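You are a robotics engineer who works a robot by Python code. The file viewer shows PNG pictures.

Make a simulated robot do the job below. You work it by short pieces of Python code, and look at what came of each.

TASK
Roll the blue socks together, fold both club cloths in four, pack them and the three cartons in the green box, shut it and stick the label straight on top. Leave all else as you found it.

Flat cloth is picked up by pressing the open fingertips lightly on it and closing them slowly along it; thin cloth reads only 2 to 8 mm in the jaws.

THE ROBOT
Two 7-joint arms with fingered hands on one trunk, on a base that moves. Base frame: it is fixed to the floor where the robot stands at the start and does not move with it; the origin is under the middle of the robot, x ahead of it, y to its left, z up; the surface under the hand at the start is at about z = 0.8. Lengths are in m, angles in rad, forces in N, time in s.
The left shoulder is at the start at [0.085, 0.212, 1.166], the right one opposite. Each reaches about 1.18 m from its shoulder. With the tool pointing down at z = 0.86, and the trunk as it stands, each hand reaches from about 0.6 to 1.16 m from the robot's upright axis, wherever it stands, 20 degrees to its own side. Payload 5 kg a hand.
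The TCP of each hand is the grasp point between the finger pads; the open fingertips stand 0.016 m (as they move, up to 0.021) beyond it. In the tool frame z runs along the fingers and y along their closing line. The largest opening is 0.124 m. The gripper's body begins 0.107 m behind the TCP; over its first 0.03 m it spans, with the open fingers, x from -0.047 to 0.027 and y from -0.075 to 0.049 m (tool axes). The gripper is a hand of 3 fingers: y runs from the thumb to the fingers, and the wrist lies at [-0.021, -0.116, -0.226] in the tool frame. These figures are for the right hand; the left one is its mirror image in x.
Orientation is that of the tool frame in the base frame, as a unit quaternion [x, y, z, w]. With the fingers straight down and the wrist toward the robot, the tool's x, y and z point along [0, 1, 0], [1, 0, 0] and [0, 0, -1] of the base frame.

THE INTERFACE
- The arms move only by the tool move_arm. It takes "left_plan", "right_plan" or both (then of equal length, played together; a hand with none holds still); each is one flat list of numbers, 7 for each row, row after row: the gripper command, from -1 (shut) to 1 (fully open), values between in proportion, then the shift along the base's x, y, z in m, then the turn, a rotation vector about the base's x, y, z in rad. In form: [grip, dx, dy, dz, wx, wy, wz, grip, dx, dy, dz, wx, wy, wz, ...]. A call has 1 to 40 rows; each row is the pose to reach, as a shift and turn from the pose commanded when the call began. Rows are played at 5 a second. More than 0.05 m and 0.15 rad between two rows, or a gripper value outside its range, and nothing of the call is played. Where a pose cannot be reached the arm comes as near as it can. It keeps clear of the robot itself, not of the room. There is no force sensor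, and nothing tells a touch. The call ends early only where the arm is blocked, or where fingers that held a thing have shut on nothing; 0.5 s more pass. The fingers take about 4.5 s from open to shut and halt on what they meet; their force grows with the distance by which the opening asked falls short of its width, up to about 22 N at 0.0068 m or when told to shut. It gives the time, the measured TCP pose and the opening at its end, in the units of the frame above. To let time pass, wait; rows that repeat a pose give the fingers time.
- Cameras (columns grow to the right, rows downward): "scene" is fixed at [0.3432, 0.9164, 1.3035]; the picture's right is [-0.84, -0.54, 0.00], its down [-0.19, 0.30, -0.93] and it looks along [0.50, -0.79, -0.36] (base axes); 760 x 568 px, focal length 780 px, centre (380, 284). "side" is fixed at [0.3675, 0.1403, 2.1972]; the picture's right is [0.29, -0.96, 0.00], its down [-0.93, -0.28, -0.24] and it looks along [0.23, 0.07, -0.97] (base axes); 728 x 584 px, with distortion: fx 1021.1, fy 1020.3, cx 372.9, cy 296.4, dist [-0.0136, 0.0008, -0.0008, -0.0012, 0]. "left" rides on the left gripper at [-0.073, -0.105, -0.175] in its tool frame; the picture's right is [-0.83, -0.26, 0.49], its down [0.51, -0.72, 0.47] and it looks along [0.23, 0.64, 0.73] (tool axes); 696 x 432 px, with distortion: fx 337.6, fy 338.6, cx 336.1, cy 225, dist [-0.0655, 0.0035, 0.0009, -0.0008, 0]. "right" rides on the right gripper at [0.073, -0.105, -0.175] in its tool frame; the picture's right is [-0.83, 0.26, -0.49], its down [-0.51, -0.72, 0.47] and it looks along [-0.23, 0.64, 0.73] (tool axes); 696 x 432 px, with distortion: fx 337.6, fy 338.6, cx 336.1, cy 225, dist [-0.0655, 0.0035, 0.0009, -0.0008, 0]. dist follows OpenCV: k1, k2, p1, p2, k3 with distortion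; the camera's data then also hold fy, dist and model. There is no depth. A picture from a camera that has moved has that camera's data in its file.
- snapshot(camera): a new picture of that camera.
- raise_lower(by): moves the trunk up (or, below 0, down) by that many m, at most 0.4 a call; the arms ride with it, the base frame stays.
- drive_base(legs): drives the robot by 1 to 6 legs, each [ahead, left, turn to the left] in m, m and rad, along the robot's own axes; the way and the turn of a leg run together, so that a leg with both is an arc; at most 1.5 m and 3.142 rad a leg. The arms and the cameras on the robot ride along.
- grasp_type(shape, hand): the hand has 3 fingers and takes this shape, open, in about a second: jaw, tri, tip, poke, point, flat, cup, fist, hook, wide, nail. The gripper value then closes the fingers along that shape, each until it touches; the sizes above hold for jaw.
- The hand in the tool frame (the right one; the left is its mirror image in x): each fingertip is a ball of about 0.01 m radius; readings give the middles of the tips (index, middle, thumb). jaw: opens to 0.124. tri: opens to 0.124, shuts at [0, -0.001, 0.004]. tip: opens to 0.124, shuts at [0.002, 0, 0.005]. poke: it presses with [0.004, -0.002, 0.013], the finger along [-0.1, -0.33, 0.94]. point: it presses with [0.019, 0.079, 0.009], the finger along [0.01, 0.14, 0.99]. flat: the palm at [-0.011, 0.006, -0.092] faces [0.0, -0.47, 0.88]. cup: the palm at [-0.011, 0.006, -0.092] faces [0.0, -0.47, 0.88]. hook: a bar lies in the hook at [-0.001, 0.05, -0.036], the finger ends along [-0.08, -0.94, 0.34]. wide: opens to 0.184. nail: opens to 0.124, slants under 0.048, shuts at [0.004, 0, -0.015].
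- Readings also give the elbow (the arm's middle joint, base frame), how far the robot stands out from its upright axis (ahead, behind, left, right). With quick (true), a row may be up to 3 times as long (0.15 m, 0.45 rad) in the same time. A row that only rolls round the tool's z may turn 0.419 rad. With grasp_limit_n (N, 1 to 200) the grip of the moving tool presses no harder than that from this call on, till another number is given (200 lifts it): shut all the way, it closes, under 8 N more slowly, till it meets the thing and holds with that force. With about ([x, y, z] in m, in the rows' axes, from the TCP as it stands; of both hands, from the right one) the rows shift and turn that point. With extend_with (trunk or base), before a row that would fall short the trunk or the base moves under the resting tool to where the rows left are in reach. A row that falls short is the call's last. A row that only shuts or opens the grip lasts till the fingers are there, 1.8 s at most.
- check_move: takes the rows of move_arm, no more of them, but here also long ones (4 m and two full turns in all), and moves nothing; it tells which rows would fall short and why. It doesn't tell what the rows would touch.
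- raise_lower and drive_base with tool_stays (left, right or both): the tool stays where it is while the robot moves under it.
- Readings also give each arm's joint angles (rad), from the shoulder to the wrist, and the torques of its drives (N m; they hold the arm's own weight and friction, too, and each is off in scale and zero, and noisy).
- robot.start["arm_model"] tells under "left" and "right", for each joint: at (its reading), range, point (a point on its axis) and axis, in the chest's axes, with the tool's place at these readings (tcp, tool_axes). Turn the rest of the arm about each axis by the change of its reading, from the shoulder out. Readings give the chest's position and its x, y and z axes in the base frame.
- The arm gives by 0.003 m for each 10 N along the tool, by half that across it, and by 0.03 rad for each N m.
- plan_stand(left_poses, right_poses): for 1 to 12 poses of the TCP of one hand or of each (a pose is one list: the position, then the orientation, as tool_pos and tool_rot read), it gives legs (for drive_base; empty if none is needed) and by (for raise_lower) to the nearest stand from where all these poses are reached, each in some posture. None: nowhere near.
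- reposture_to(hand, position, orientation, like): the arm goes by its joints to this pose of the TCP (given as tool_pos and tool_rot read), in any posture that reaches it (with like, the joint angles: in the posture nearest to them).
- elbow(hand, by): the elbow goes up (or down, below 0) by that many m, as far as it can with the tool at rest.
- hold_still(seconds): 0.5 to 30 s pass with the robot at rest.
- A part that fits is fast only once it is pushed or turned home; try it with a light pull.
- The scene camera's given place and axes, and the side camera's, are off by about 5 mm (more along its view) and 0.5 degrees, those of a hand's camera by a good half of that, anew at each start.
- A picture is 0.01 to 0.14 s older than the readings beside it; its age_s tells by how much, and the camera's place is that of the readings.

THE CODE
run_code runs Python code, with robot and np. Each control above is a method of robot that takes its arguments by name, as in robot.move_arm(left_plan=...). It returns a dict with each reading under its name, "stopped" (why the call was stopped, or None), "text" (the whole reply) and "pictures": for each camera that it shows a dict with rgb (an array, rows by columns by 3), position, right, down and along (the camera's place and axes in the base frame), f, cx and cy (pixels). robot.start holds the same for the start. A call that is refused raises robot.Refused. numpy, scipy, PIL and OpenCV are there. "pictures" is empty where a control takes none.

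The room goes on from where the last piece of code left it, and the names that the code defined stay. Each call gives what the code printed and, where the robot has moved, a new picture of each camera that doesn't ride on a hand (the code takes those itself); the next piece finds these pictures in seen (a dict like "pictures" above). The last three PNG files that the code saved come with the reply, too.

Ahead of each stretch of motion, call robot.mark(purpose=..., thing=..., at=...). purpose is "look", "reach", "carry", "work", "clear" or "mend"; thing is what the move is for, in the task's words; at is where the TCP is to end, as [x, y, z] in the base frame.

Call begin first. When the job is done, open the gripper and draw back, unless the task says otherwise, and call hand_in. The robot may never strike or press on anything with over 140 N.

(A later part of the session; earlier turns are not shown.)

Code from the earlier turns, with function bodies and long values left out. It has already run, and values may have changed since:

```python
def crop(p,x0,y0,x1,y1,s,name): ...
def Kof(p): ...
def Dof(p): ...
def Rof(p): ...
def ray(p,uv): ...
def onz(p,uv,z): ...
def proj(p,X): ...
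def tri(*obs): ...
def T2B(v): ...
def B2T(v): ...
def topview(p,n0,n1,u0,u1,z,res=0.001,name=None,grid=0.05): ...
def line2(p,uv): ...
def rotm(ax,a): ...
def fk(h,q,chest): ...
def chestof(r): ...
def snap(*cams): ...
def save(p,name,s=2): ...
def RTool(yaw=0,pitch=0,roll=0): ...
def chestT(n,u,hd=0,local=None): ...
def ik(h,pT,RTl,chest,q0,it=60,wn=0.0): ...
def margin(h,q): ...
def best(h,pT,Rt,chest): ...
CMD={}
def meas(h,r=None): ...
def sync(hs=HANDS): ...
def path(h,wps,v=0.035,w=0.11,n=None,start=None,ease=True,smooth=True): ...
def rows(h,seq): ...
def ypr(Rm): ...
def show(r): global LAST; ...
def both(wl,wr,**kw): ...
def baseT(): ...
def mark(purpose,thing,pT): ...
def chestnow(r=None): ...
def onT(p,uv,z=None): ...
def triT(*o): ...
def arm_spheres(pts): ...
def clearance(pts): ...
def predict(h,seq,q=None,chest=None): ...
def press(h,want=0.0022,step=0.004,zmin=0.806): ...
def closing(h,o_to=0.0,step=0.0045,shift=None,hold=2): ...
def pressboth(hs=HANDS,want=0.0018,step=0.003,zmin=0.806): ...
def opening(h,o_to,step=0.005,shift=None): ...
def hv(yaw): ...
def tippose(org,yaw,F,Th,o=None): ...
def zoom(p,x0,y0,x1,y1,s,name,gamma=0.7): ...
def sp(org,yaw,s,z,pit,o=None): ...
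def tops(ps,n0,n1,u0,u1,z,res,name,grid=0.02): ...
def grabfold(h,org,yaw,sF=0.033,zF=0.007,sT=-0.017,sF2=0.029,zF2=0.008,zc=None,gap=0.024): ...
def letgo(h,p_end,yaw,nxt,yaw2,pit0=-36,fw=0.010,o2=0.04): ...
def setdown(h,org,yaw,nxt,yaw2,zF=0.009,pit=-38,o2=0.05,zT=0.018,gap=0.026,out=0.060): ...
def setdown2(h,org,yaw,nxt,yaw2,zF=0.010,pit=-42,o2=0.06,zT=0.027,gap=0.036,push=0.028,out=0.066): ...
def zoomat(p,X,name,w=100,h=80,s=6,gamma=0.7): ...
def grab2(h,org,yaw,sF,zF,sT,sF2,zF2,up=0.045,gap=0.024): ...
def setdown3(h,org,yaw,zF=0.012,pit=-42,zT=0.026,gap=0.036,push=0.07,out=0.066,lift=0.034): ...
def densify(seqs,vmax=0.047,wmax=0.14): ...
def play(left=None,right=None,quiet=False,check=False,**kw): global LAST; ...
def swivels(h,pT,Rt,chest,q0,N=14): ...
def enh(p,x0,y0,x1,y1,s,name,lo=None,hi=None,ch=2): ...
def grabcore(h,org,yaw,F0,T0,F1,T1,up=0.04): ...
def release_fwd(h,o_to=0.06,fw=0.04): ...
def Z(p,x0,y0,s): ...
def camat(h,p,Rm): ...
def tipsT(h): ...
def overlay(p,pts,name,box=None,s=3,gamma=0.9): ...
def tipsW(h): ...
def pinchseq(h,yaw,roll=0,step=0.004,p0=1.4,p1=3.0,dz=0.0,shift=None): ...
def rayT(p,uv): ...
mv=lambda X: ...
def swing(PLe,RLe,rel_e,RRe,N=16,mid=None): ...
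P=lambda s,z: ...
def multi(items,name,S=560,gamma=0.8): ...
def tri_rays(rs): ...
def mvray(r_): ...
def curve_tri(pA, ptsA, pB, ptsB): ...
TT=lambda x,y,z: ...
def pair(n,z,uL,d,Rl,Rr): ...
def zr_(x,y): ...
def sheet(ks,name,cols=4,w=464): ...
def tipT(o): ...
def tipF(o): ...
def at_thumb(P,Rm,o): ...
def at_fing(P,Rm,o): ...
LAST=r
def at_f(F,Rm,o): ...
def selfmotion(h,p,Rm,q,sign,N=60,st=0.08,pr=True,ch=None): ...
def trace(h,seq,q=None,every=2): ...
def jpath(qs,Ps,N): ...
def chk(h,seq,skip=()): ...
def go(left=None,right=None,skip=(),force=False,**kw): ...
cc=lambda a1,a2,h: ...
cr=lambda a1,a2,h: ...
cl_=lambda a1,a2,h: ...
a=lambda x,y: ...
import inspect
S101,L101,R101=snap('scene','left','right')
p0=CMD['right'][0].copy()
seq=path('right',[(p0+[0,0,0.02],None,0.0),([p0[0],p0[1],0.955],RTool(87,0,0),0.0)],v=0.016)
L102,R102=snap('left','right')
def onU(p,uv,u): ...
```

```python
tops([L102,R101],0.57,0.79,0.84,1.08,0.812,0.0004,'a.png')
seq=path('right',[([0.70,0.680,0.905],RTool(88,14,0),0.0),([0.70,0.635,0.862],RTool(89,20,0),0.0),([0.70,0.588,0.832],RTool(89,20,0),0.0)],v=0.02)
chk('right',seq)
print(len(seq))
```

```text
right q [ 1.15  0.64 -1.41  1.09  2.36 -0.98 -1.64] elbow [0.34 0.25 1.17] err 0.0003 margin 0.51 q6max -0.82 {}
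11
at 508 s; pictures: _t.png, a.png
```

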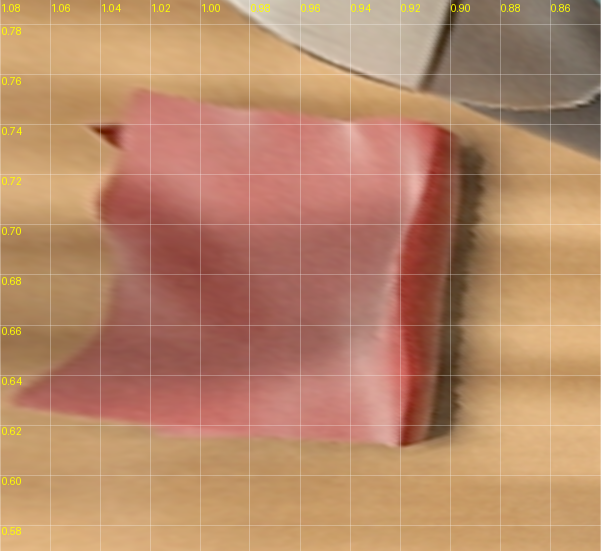

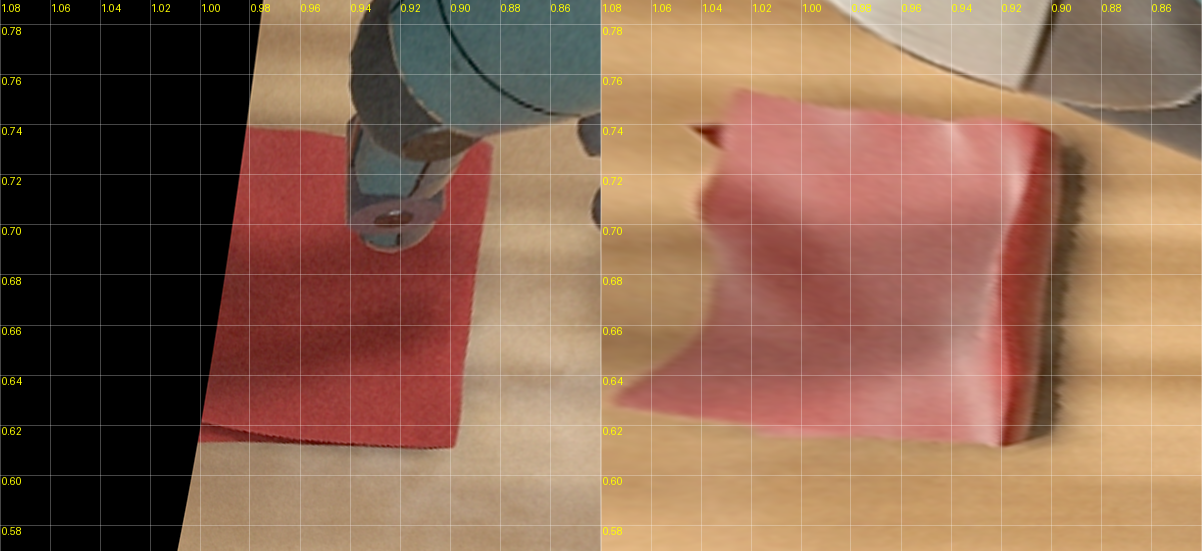

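```python
mark('work','white club cloth',[0.70,0.588,0.832])
seqR=path('right',[([0.70,0.680,0.905],RTool(88,14,0),0.0),([0.70,0.635,0.862],RTool(89,20,0),0.0),([0.70,0.588,0.832],RTool(89,20,0),0.0)],v=0.017)
Rl=RTool(-94,0,0)
pl=at_thumb([0.678,0.941,0.85],Rl,0.045)
print(pl[0])
seqL=path('left',[pl],n=len(seqR))
r=go(left=seqL,right=seqR,skip=('table',))
L103,R103,S103=snap('left','right','scene')
save(L103,'a.png',1.6);save(R103,'b.png',1.6)
```

```text
[0.6756 0.9069 0.854 ]
  left q [ 1.11  0.7  -1.22  1.28  1.79 -1.16 -1.3 ] elbow [0.32 1.21 1.17] err 0.0001 margin 0.85 q6max -1.04 {}
  right q [ 1.15  0.64 -1.41  1.09  2.36 -0.98 -1.64] elbow [0.34 0.25 1.17] err 0.0002 margin 0.51 q6max -0.82 {}
stopped: None clock 511.7
left [0.6753 0.9067 0.8544] ypr [-94.1   0.1   0.1] err mm [-0.3 -0.2  0.4] open 0.0441 elbow [0.315 1.213 1.17 ] 
   q [1.119, 0.703, -1.223, 1.283, 1.794, -1.154, -1.3] tq [38.99, 8.38, 8.41, 4.97, 1.28, 0.72, -0.13]
right [0.7004 0.5882 0.8326] ypr [89.3 20.2 -0.2] err mm [0.4 0.2 0.6] open 0.0057 elbow [0.335 0.247 1.166] 
   q [1.148, 0.642, -1.391, 1.087, 2.347, -0.988, -1.635] tq [40.36, 7.12, 11.42, 8.18, 1.22, -0.77, -0.59]
at 512 s; pictures: scene, side, a.png, b.png
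```

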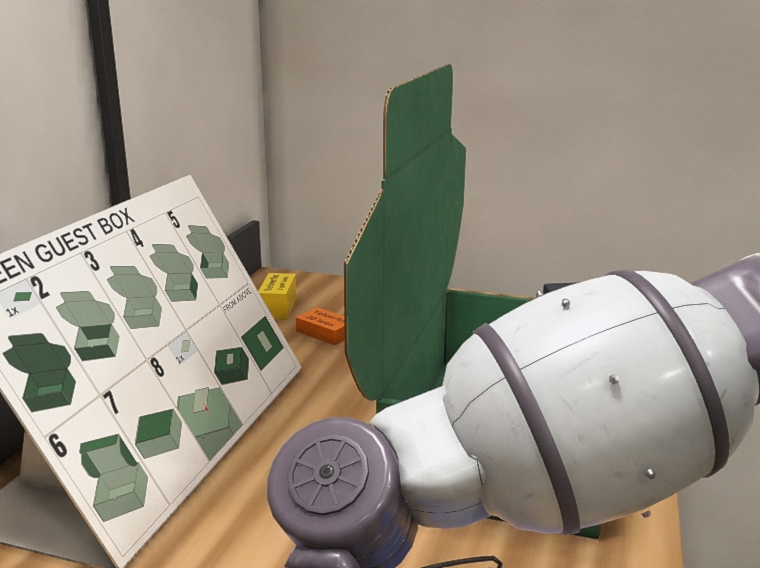

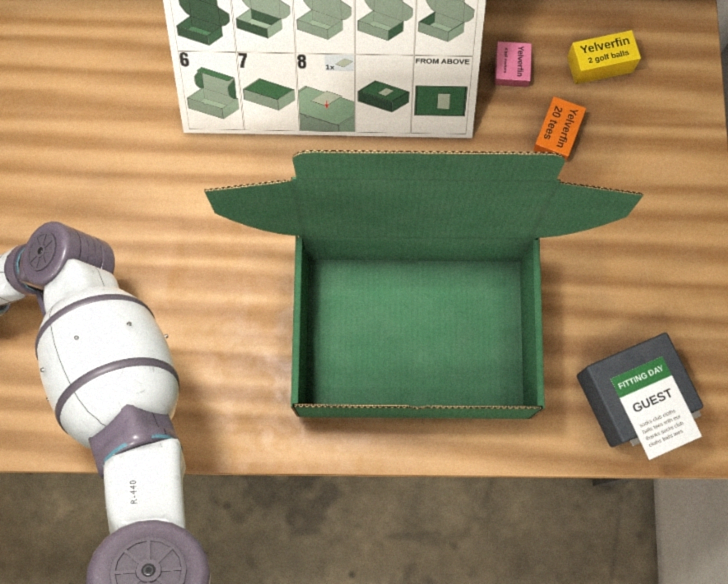

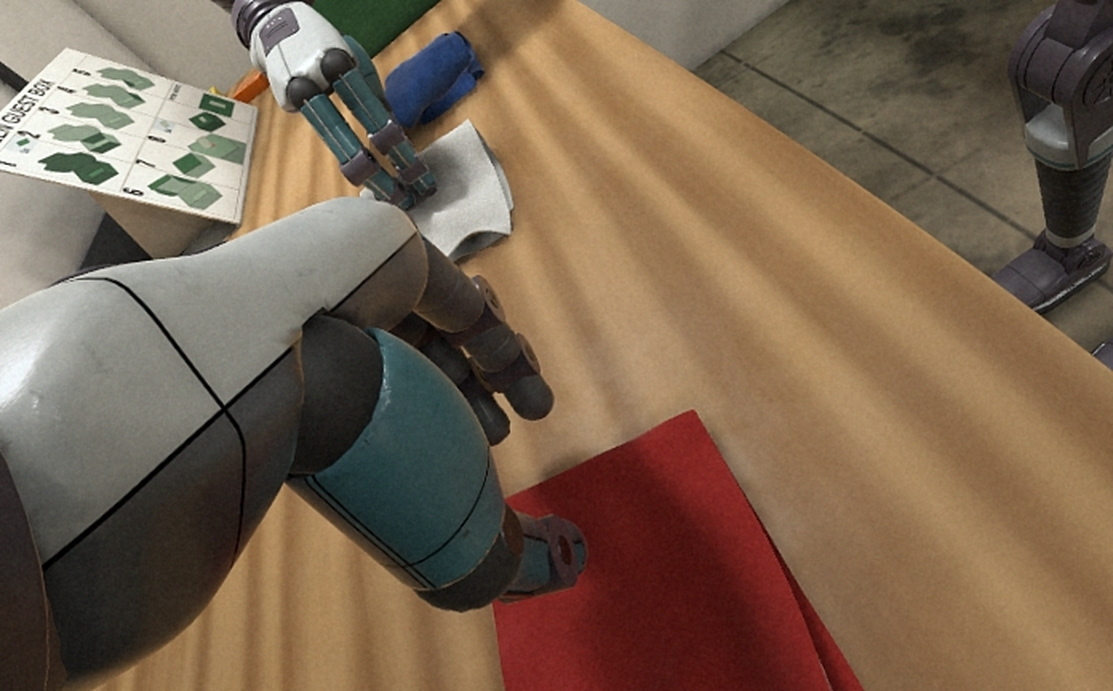

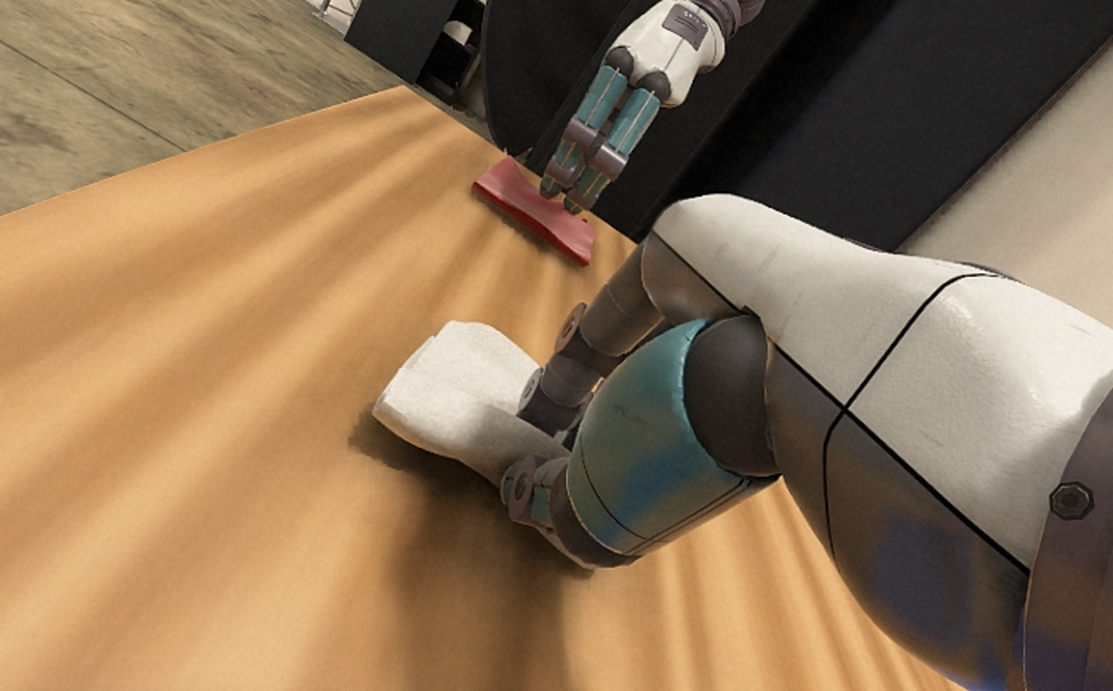

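```python
multi([(L103,(210,60,340,180)),(R103,(215,180,375,340))],'a.png',750,0.8)
tops([L103,R103],0.58,0.80,0.53,0.75,0.81,0.0004,'b.png')
```

```text
at 512 s; pictures: a.png, _t.png, b.png
```

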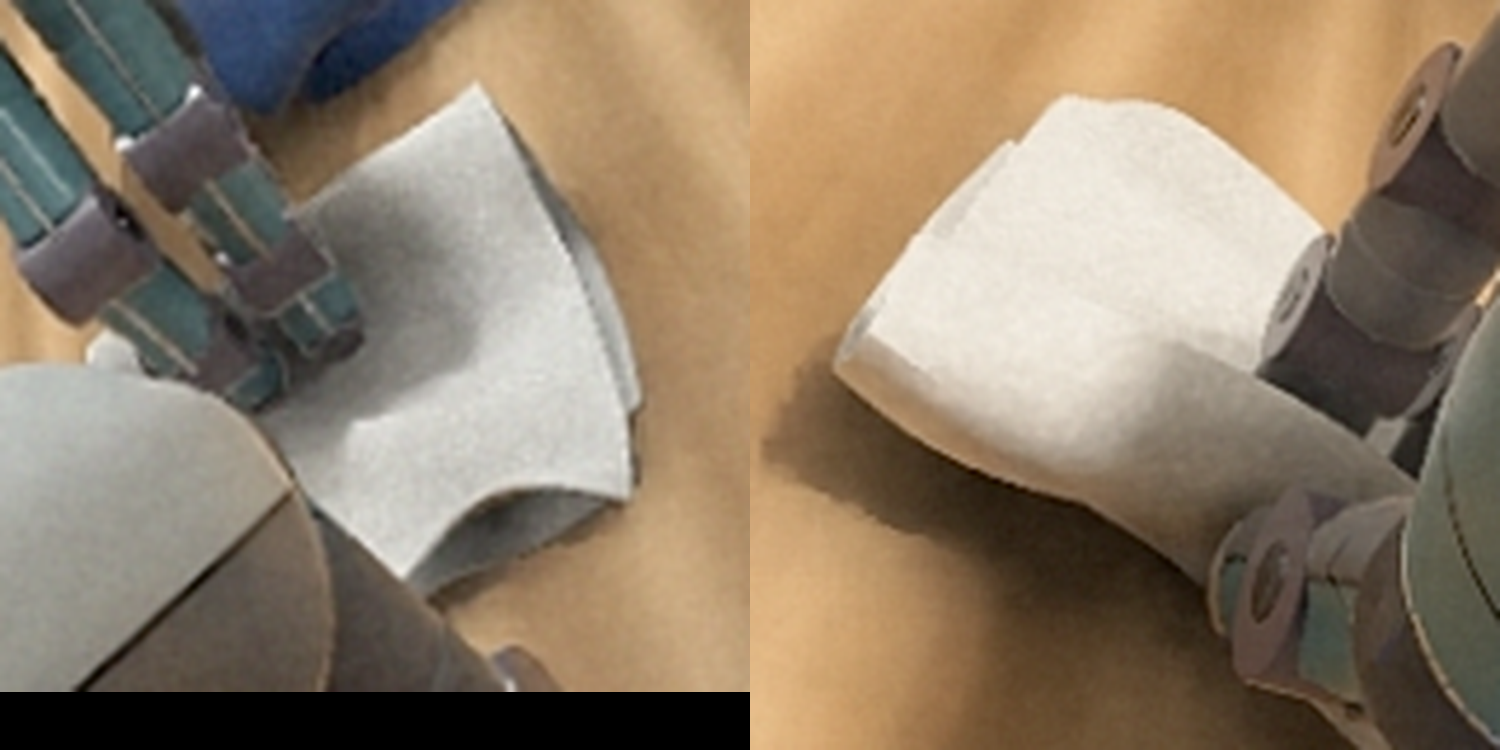

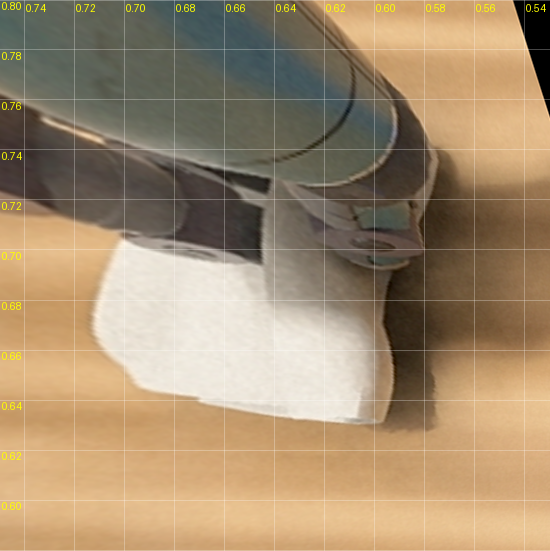

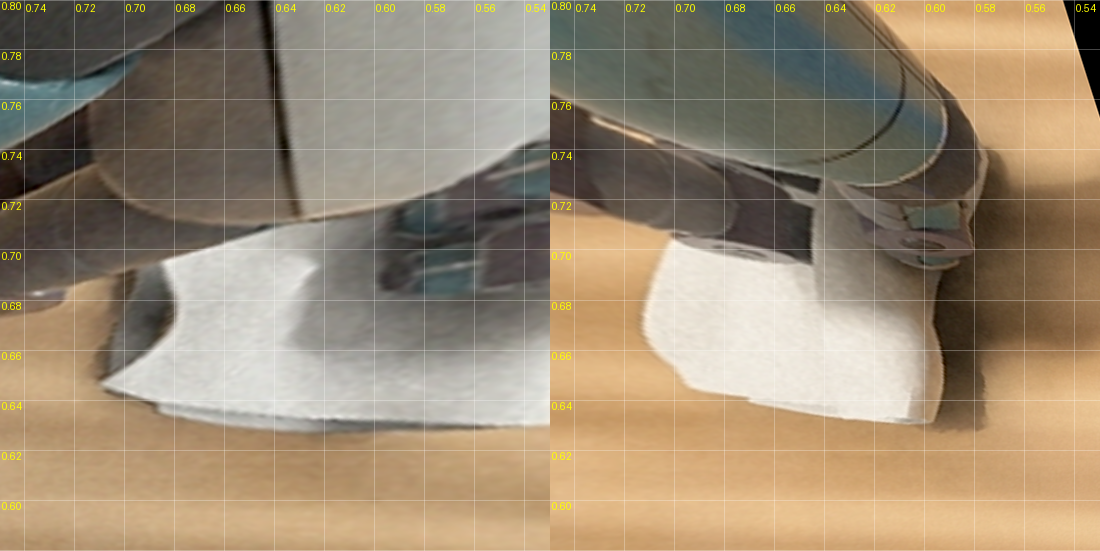

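```python
Rl=RTool(-95,-1,0)
pl=at_thumb([0.678,0.942,0.8135],Rl,0.045)
print(pl[0])
mark('reach','red club cloth',pl[0])
seqL=path('left',[(pl[0]+[0,0,0.008],Rl,0.045),pl],v=0.011)
r=go(left=seqL,skip=('table',))
L104,R104=snap('left','right')
multi([(L104,(260,180,560,432)),(R104,(270,60,400,190))],'a.png',750,0.75)
print(tipsW('left'))
```

```text
[0.675  0.9079 0.8169]
  left q [ 1.1   0.67 -1.24  1.22  1.78 -1.14 -1.35] elbow [0.32 1.2  1.16] err 0.0001 margin 0.85 q6max -1.14 {}
stopped: None clock 513.3
left [0.6743 0.9077 0.8169] ypr [-95.   -0.8  -0.1] err mm [-0.8 -0.2 -0. ] open 0.0441 elbow [0.318 1.199 1.155] 
   q [1.089, 0.667, -1.227, 1.218, 1.775, -1.148, -1.353] tq [38.82, 8.76, 8.61, 4.36, 1.4, 0.67, -0.02]
right [0.7002 0.5883 0.8324] ypr [89.3 20.1 -0.1] err mm [0.2 0.3 0.4] open 0.0057 elbow [0.335 0.247 1.166] 
   q [1.148, 0.642, -1.393, 1.089, 2.346, -0.988, -1.634] tq [39.91, 6.97, 11.75, 7.88, 1.39, -0.71, -0.67]
[array([0.6637, 0.8769, 0.8123]), array([0.6874, 0.8742, 0.8106]), array([0.6777, 0.9403, 0.8131])]
at 513 s; pictures: scene, side, a.png
```

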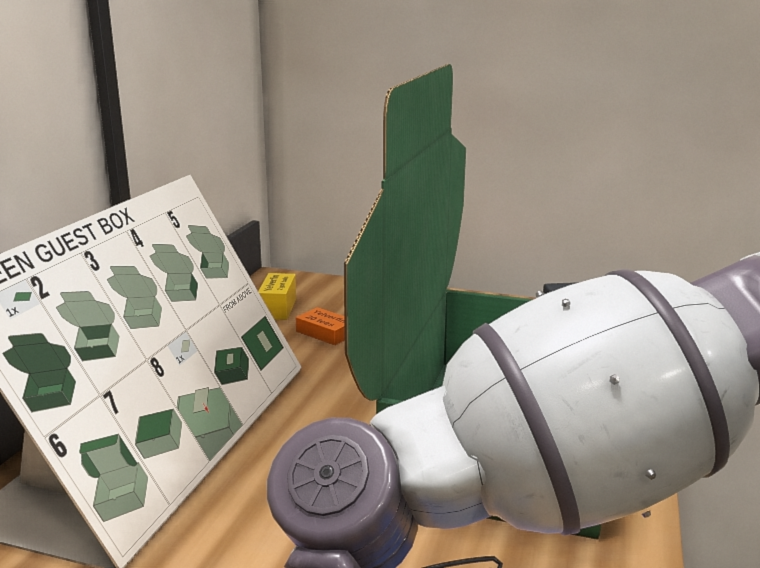

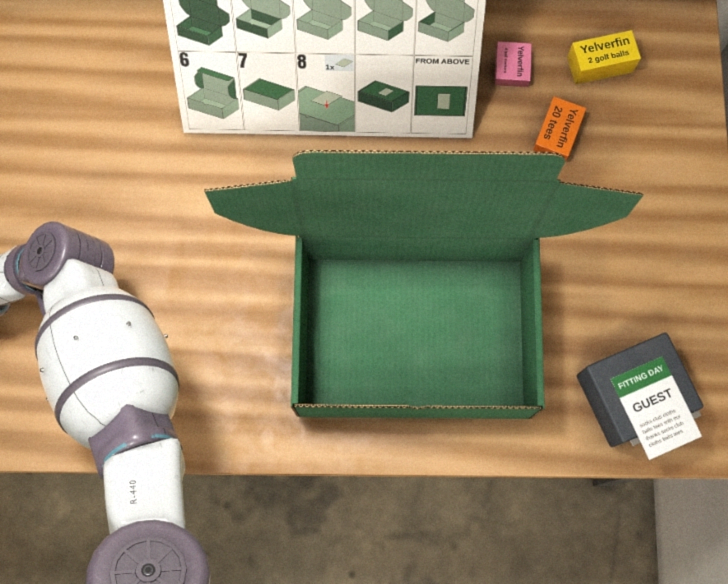

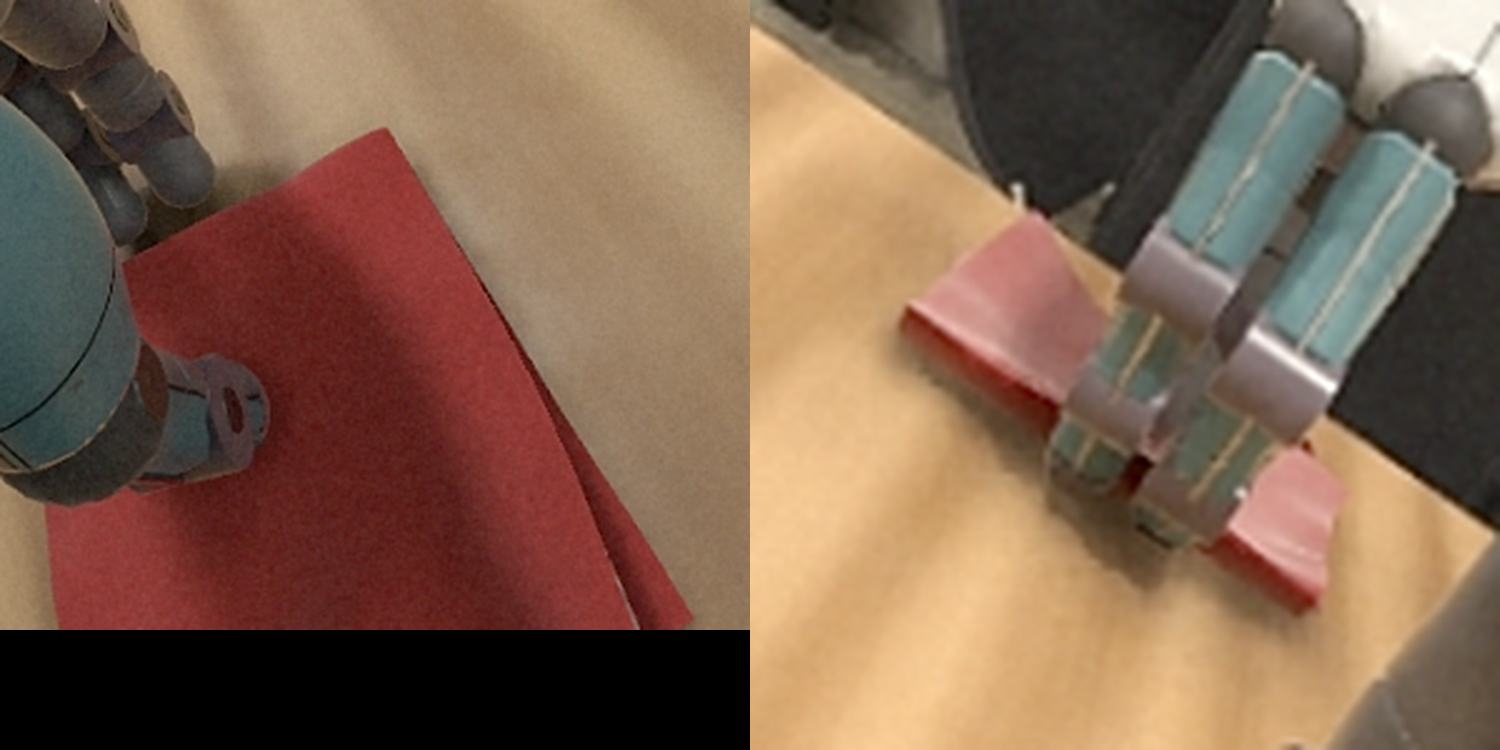

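```python
p,Rm,o=CMD['left']
r=go(left=[(p-[0,0,0.005],RTool(-95,0.3,0),o)],skip=('table',),quiet=True)
print(meas('left')[0],CMD['left'][0],ypr(meas('left')[1]),LAST['left_joint torques'])
press('left',want=0.003,step=0.003,zmin=0.807)
print(meas('left')[0],CMD['left'][0],ypr(meas('left')[1]),LAST['left_joint torques'],tipsW('left'))
L105,R105=snap('left','right')
multi([(L105,(260,180,560,432)),(R105,(270,60,400,190))],'a.png',750,0.75)
```

```text
left q [ 1.08  0.66 -1.22  1.2   1.79 -1.14 -1.38] elbow [0.32 1.2  1.15] err 0.0001 margin 0.86 q6max -1.14 {}
[0.674  0.9083 0.8139] [0.675  0.9079 0.8119] [-95.    0.    0.2] [36.55, 8.21, 7.88, 3.13, 0.83, 0.49, -0.23]
left z cmd 0.8104 meas 0.8137 tq 34.79
[0.6743 0.9083 0.8137] [0.675  0.9079 0.8104] [-94.9  -0.2   0.1] [34.79, 8.3, 7.03, 2.97, 0.7, 0.88, -0.37] [array([0.6639, 0.8775, 0.8094]), array([0.6875, 0.8747, 0.8078]), array([0.6777, 0.9409, 0.8095])]
at 514 s; pictures: scene, side, a.png
```

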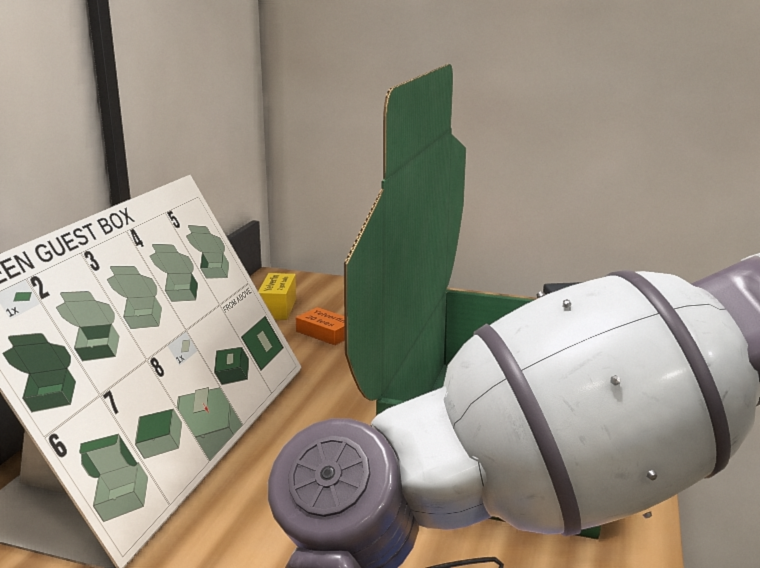

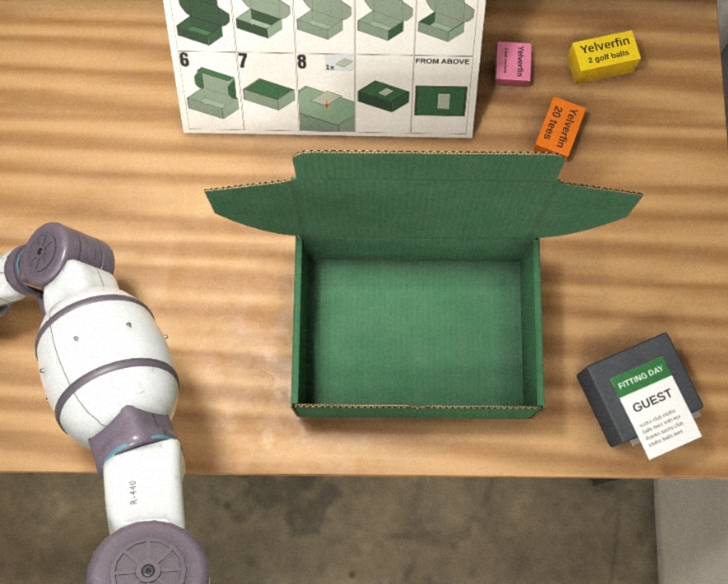

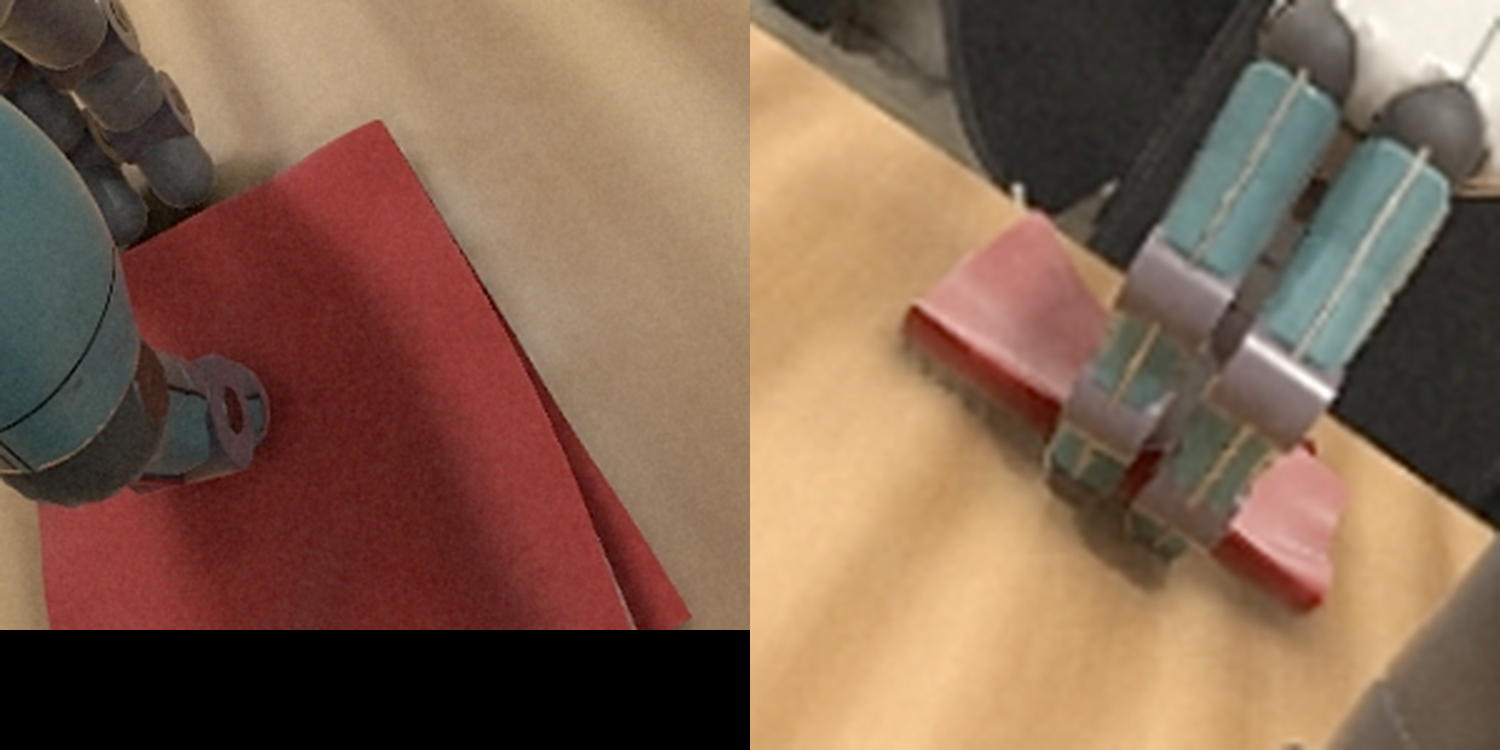

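```python
seq=pinchseq('left',-95,0,step=0.0052,p0=0.3,p1=1.2,shift=-(0.045/2-0.004)*hv(-95))
r=go(left=seq,skip=('table',))
L106,R106=snap('left','right')
multi([(L106,(260,150,560,432)),(R106,(270,60,400,190))],'a.png',750,0.75)
```

```text
left q [ 1.07  0.68 -1.2   1.17  1.82 -1.16 -1.43] elbow [0.31 1.2  1.15] err 0.0001 margin 0.85 q6max -1.15 {}
stopped: None clock 516.2
left [0.6755 0.9262 0.8146] ypr [-95.3   0.9   0. ] err mm [-1.2 -0.1  4.2] open 0.0033 elbow [0.313 1.203 1.155] 
   q [1.08, 0.679, -1.216, 1.18, 1.826, -1.161, -1.424] tq [34.03, 8.41, 5.83, 3.19, 0.41, 0.7, -0.24]
right [0.6992 0.5883 0.8322] ypr [89.3 20.1 -0.1] err mm [-0.8  0.3  0.2] open 0.0057 elbow [0.336 0.248 1.166] 
   q [1.147, 0.641, -1.393, 1.086, 2.346, -0.988, -1.635] tq [40.32, 7.56, 11.64, 8.3, 1.3, -0.59, -0.56]
at 517 s; pictures: scene, side, a.png
```

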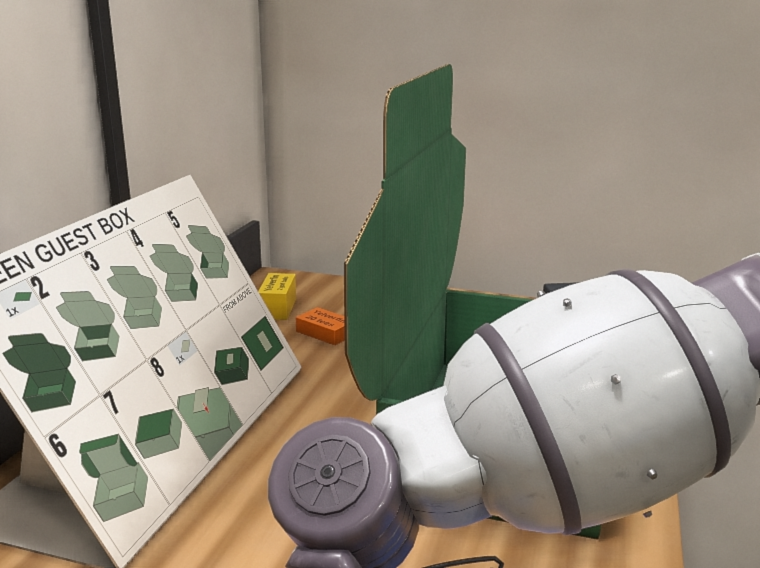

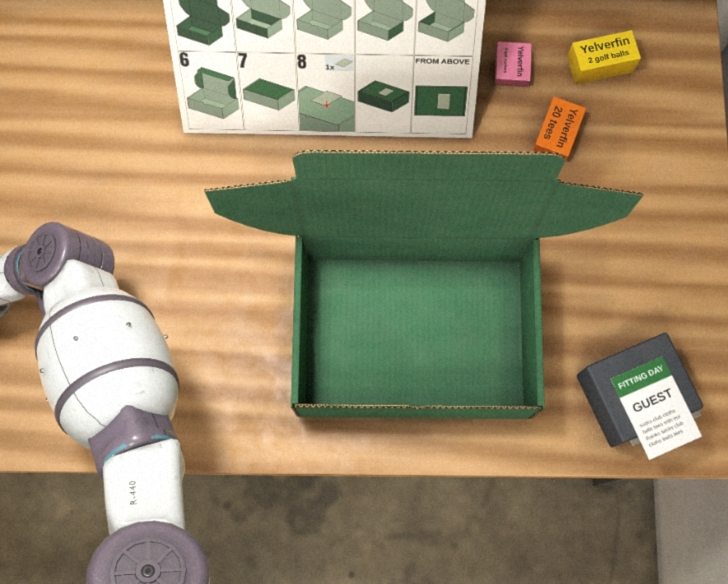

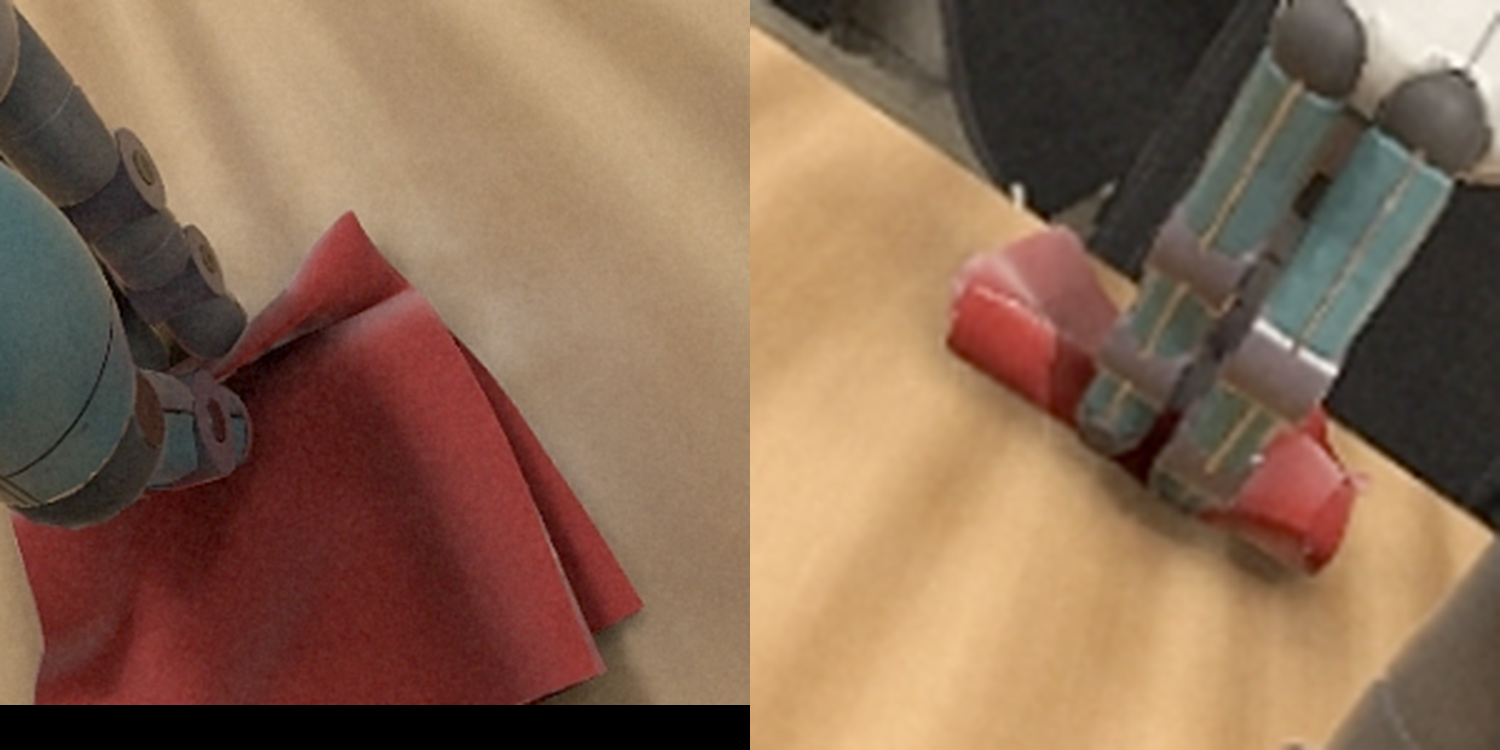

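```python
mark('carry','red club cloth and white club cloth',[0.68,0.90,0.97])
p0=CMD['left'][0].copy()
wl=[(p0+[0,0.003,0.022],None,0.0),([0.68,0.935,0.90],RTool(-93,0,0),0.0),([0.685,0.92,0.97],RTool(-90,0,0),0.0)]
wr=[([0.70,0.60,0.855],RTool(89,18,0),0.0),([0.695,0.62,0.91],RTool(89,10,0),0.0),([0.69,0.615,0.97],RTool(89,0,0),0.0)]
r=go(**both(wl,wr,v=0.017),skip=('table',))
L107,R107=snap('left','right')
save(L107,'a.png',1.6);save(R107,'b.png',1.6)
```

```text
left q [ 1.23  0.78 -1.19  1.4   1.81 -1.22 -1.12] elbow [0.31 1.24 1.22] err 0.0002 margin 0.79 q6max -1.16 {}
  right q [ 1.52  0.69 -1.66  1.43  2.01 -0.94 -1.04] elbow [0.37 0.23 1.3 ] err 0.0002 margin 0.53 q6max -0.9 {}
stopped: None clock 520.4
left [0.6845 0.9196 0.9702] ypr [-90.4  -0.   -0.1] err mm [-0.5 -0.4  0.2] open 0.0 elbow [0.315 1.241 1.218] 
   q [1.222, 0.778, -1.182, 1.407, 1.806, -1.23, -1.122] tq [40.15, 8.23, 10.33, 3.52, 1.42, 0.75, -0.14]
right [0.6902 0.6148 0.9702] ypr [89.3 -0.  -0.1] err mm [ 0.2 -0.2  0.2] open 0.0057 elbow [0.374 0.228 1.298] 
   q [1.515, 0.691, -1.653, 1.429, 2.009, -0.942, -1.04] tq [41.95, 2.04, 15.26, 5.25, 0.94, -0.09, -0.69]
at 521 s; pictures: scene, side, a.png, b.png
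```

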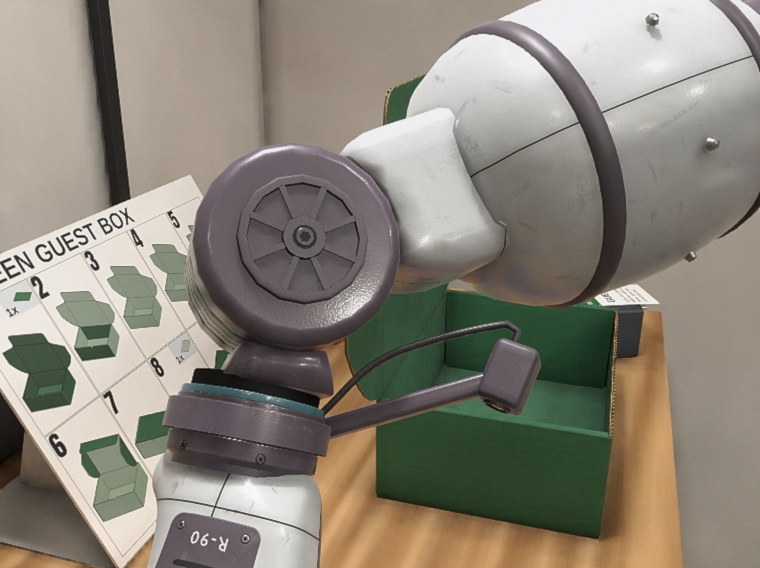

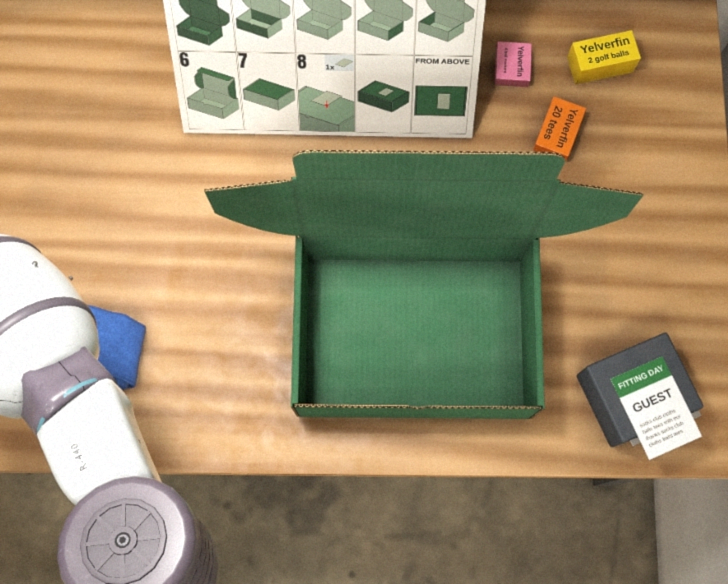

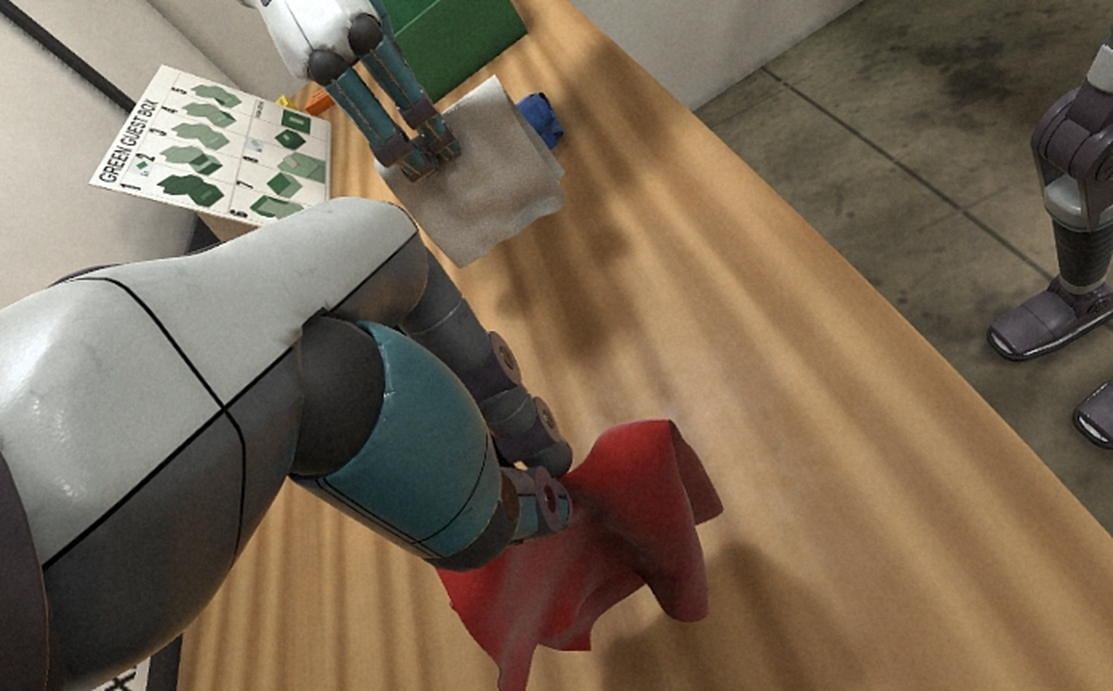

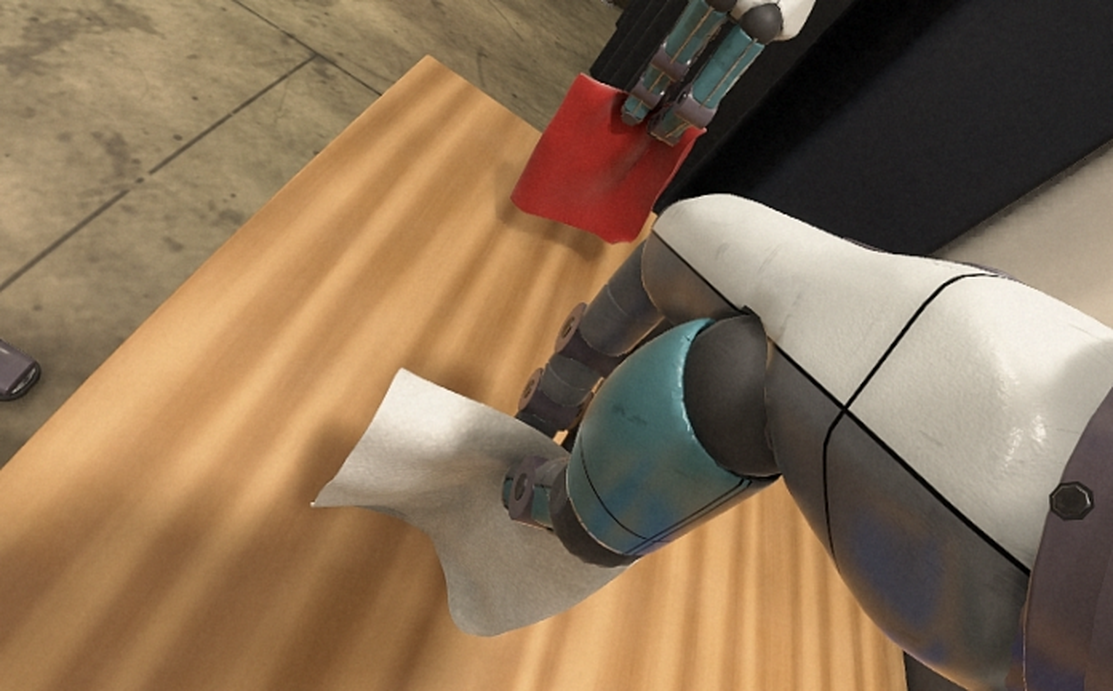

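```python
multi([(L107,(260,240,470,432)),(R107,(300,20,460,180))],'a.png',800,0.6)
```

```text
at 521 s; pictures: a.png
```

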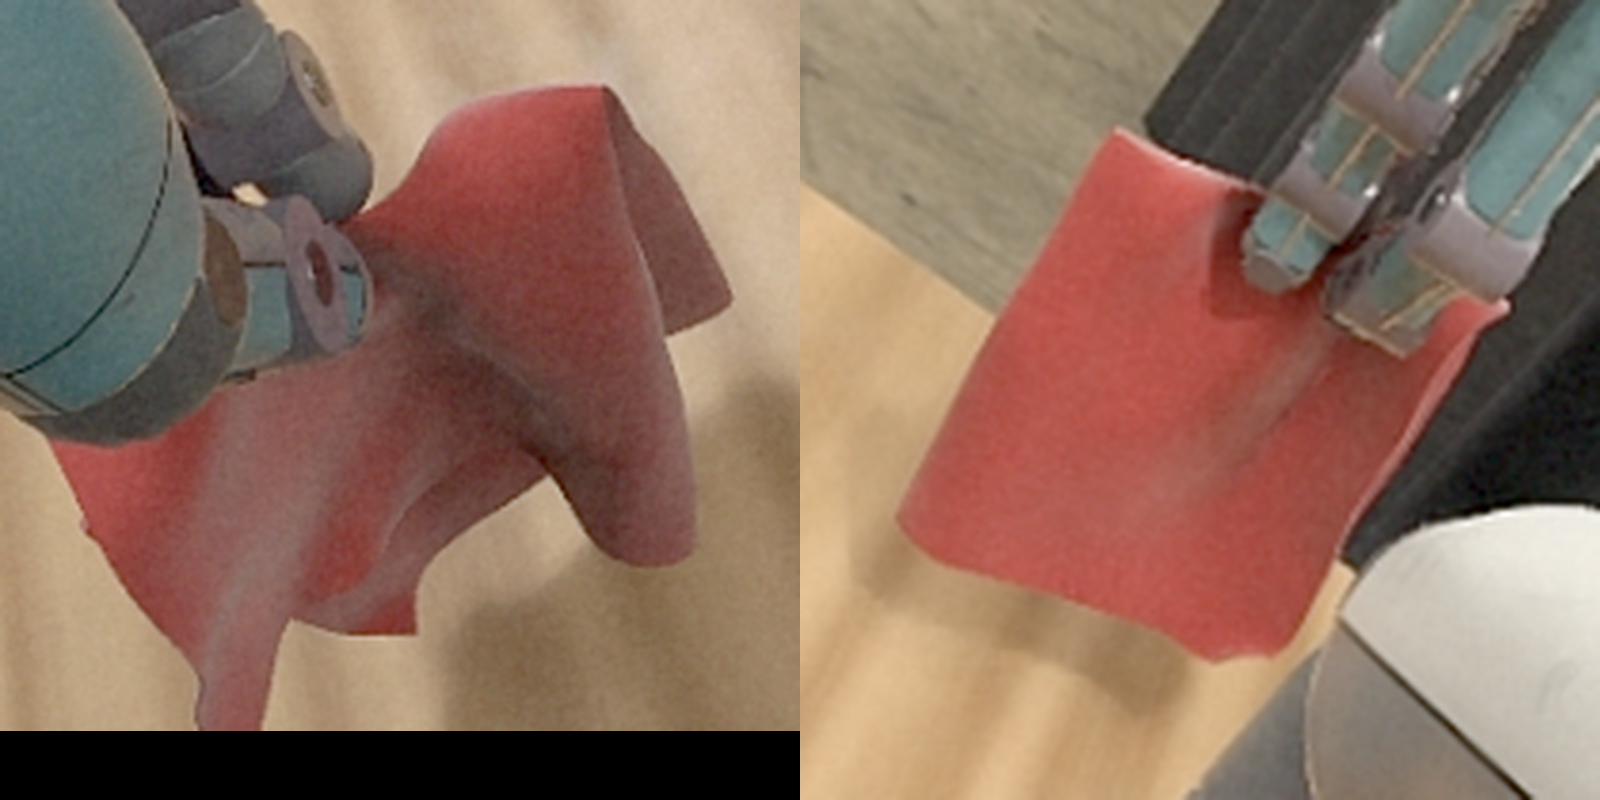

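```python
print([ (k,LAST[k]) for k in LAST if k not in ('pictures','text')])
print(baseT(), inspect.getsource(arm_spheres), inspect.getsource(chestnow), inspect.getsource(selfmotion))
print(chestnow(), chestT(*baseT()))
```

```text
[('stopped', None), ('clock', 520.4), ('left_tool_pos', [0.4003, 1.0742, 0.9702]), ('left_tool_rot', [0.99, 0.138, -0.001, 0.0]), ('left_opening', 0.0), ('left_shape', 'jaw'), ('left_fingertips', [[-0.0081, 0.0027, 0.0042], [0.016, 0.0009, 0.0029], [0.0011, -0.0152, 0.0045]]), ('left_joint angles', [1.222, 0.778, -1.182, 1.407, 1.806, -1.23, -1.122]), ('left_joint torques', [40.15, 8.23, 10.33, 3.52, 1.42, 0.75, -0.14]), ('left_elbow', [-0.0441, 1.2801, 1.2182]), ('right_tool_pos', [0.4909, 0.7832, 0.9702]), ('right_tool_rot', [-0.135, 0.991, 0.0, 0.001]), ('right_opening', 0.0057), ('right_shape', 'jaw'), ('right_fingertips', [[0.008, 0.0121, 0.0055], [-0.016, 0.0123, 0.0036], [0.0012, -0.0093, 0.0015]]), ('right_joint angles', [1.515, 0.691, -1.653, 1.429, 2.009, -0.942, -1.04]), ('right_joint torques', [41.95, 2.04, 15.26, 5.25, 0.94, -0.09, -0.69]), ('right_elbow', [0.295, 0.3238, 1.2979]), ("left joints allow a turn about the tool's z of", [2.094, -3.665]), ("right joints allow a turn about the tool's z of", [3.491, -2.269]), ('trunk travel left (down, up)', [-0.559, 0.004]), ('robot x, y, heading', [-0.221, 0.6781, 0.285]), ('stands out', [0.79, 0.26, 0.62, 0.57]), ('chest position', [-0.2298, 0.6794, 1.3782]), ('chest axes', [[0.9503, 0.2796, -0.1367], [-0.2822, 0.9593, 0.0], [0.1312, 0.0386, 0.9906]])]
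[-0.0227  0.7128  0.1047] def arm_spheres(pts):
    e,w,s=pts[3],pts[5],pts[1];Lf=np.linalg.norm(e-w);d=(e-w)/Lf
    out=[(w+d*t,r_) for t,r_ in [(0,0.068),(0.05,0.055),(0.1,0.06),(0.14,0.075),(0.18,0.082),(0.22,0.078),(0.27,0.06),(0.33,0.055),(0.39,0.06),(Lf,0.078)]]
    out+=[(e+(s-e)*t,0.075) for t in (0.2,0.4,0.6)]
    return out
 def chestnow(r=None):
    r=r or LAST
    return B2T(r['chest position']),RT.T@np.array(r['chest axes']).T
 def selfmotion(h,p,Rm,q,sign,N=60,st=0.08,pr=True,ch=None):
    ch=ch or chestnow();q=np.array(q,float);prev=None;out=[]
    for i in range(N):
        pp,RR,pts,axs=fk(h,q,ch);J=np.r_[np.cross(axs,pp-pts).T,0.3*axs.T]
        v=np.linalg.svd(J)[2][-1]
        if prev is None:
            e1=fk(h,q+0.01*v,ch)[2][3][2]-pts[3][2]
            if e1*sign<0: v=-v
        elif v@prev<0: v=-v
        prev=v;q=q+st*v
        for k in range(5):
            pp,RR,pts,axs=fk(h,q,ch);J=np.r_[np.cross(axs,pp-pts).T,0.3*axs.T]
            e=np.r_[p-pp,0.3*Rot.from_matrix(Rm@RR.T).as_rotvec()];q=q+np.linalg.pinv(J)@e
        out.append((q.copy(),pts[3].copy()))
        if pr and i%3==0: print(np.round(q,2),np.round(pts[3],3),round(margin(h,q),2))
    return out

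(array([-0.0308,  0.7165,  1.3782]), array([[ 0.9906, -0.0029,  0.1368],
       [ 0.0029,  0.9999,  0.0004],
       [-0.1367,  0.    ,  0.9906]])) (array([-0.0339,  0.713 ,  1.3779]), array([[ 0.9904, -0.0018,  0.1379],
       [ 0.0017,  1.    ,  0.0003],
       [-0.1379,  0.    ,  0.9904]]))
at 521 s; pictures: none, as the robot has not moved
```

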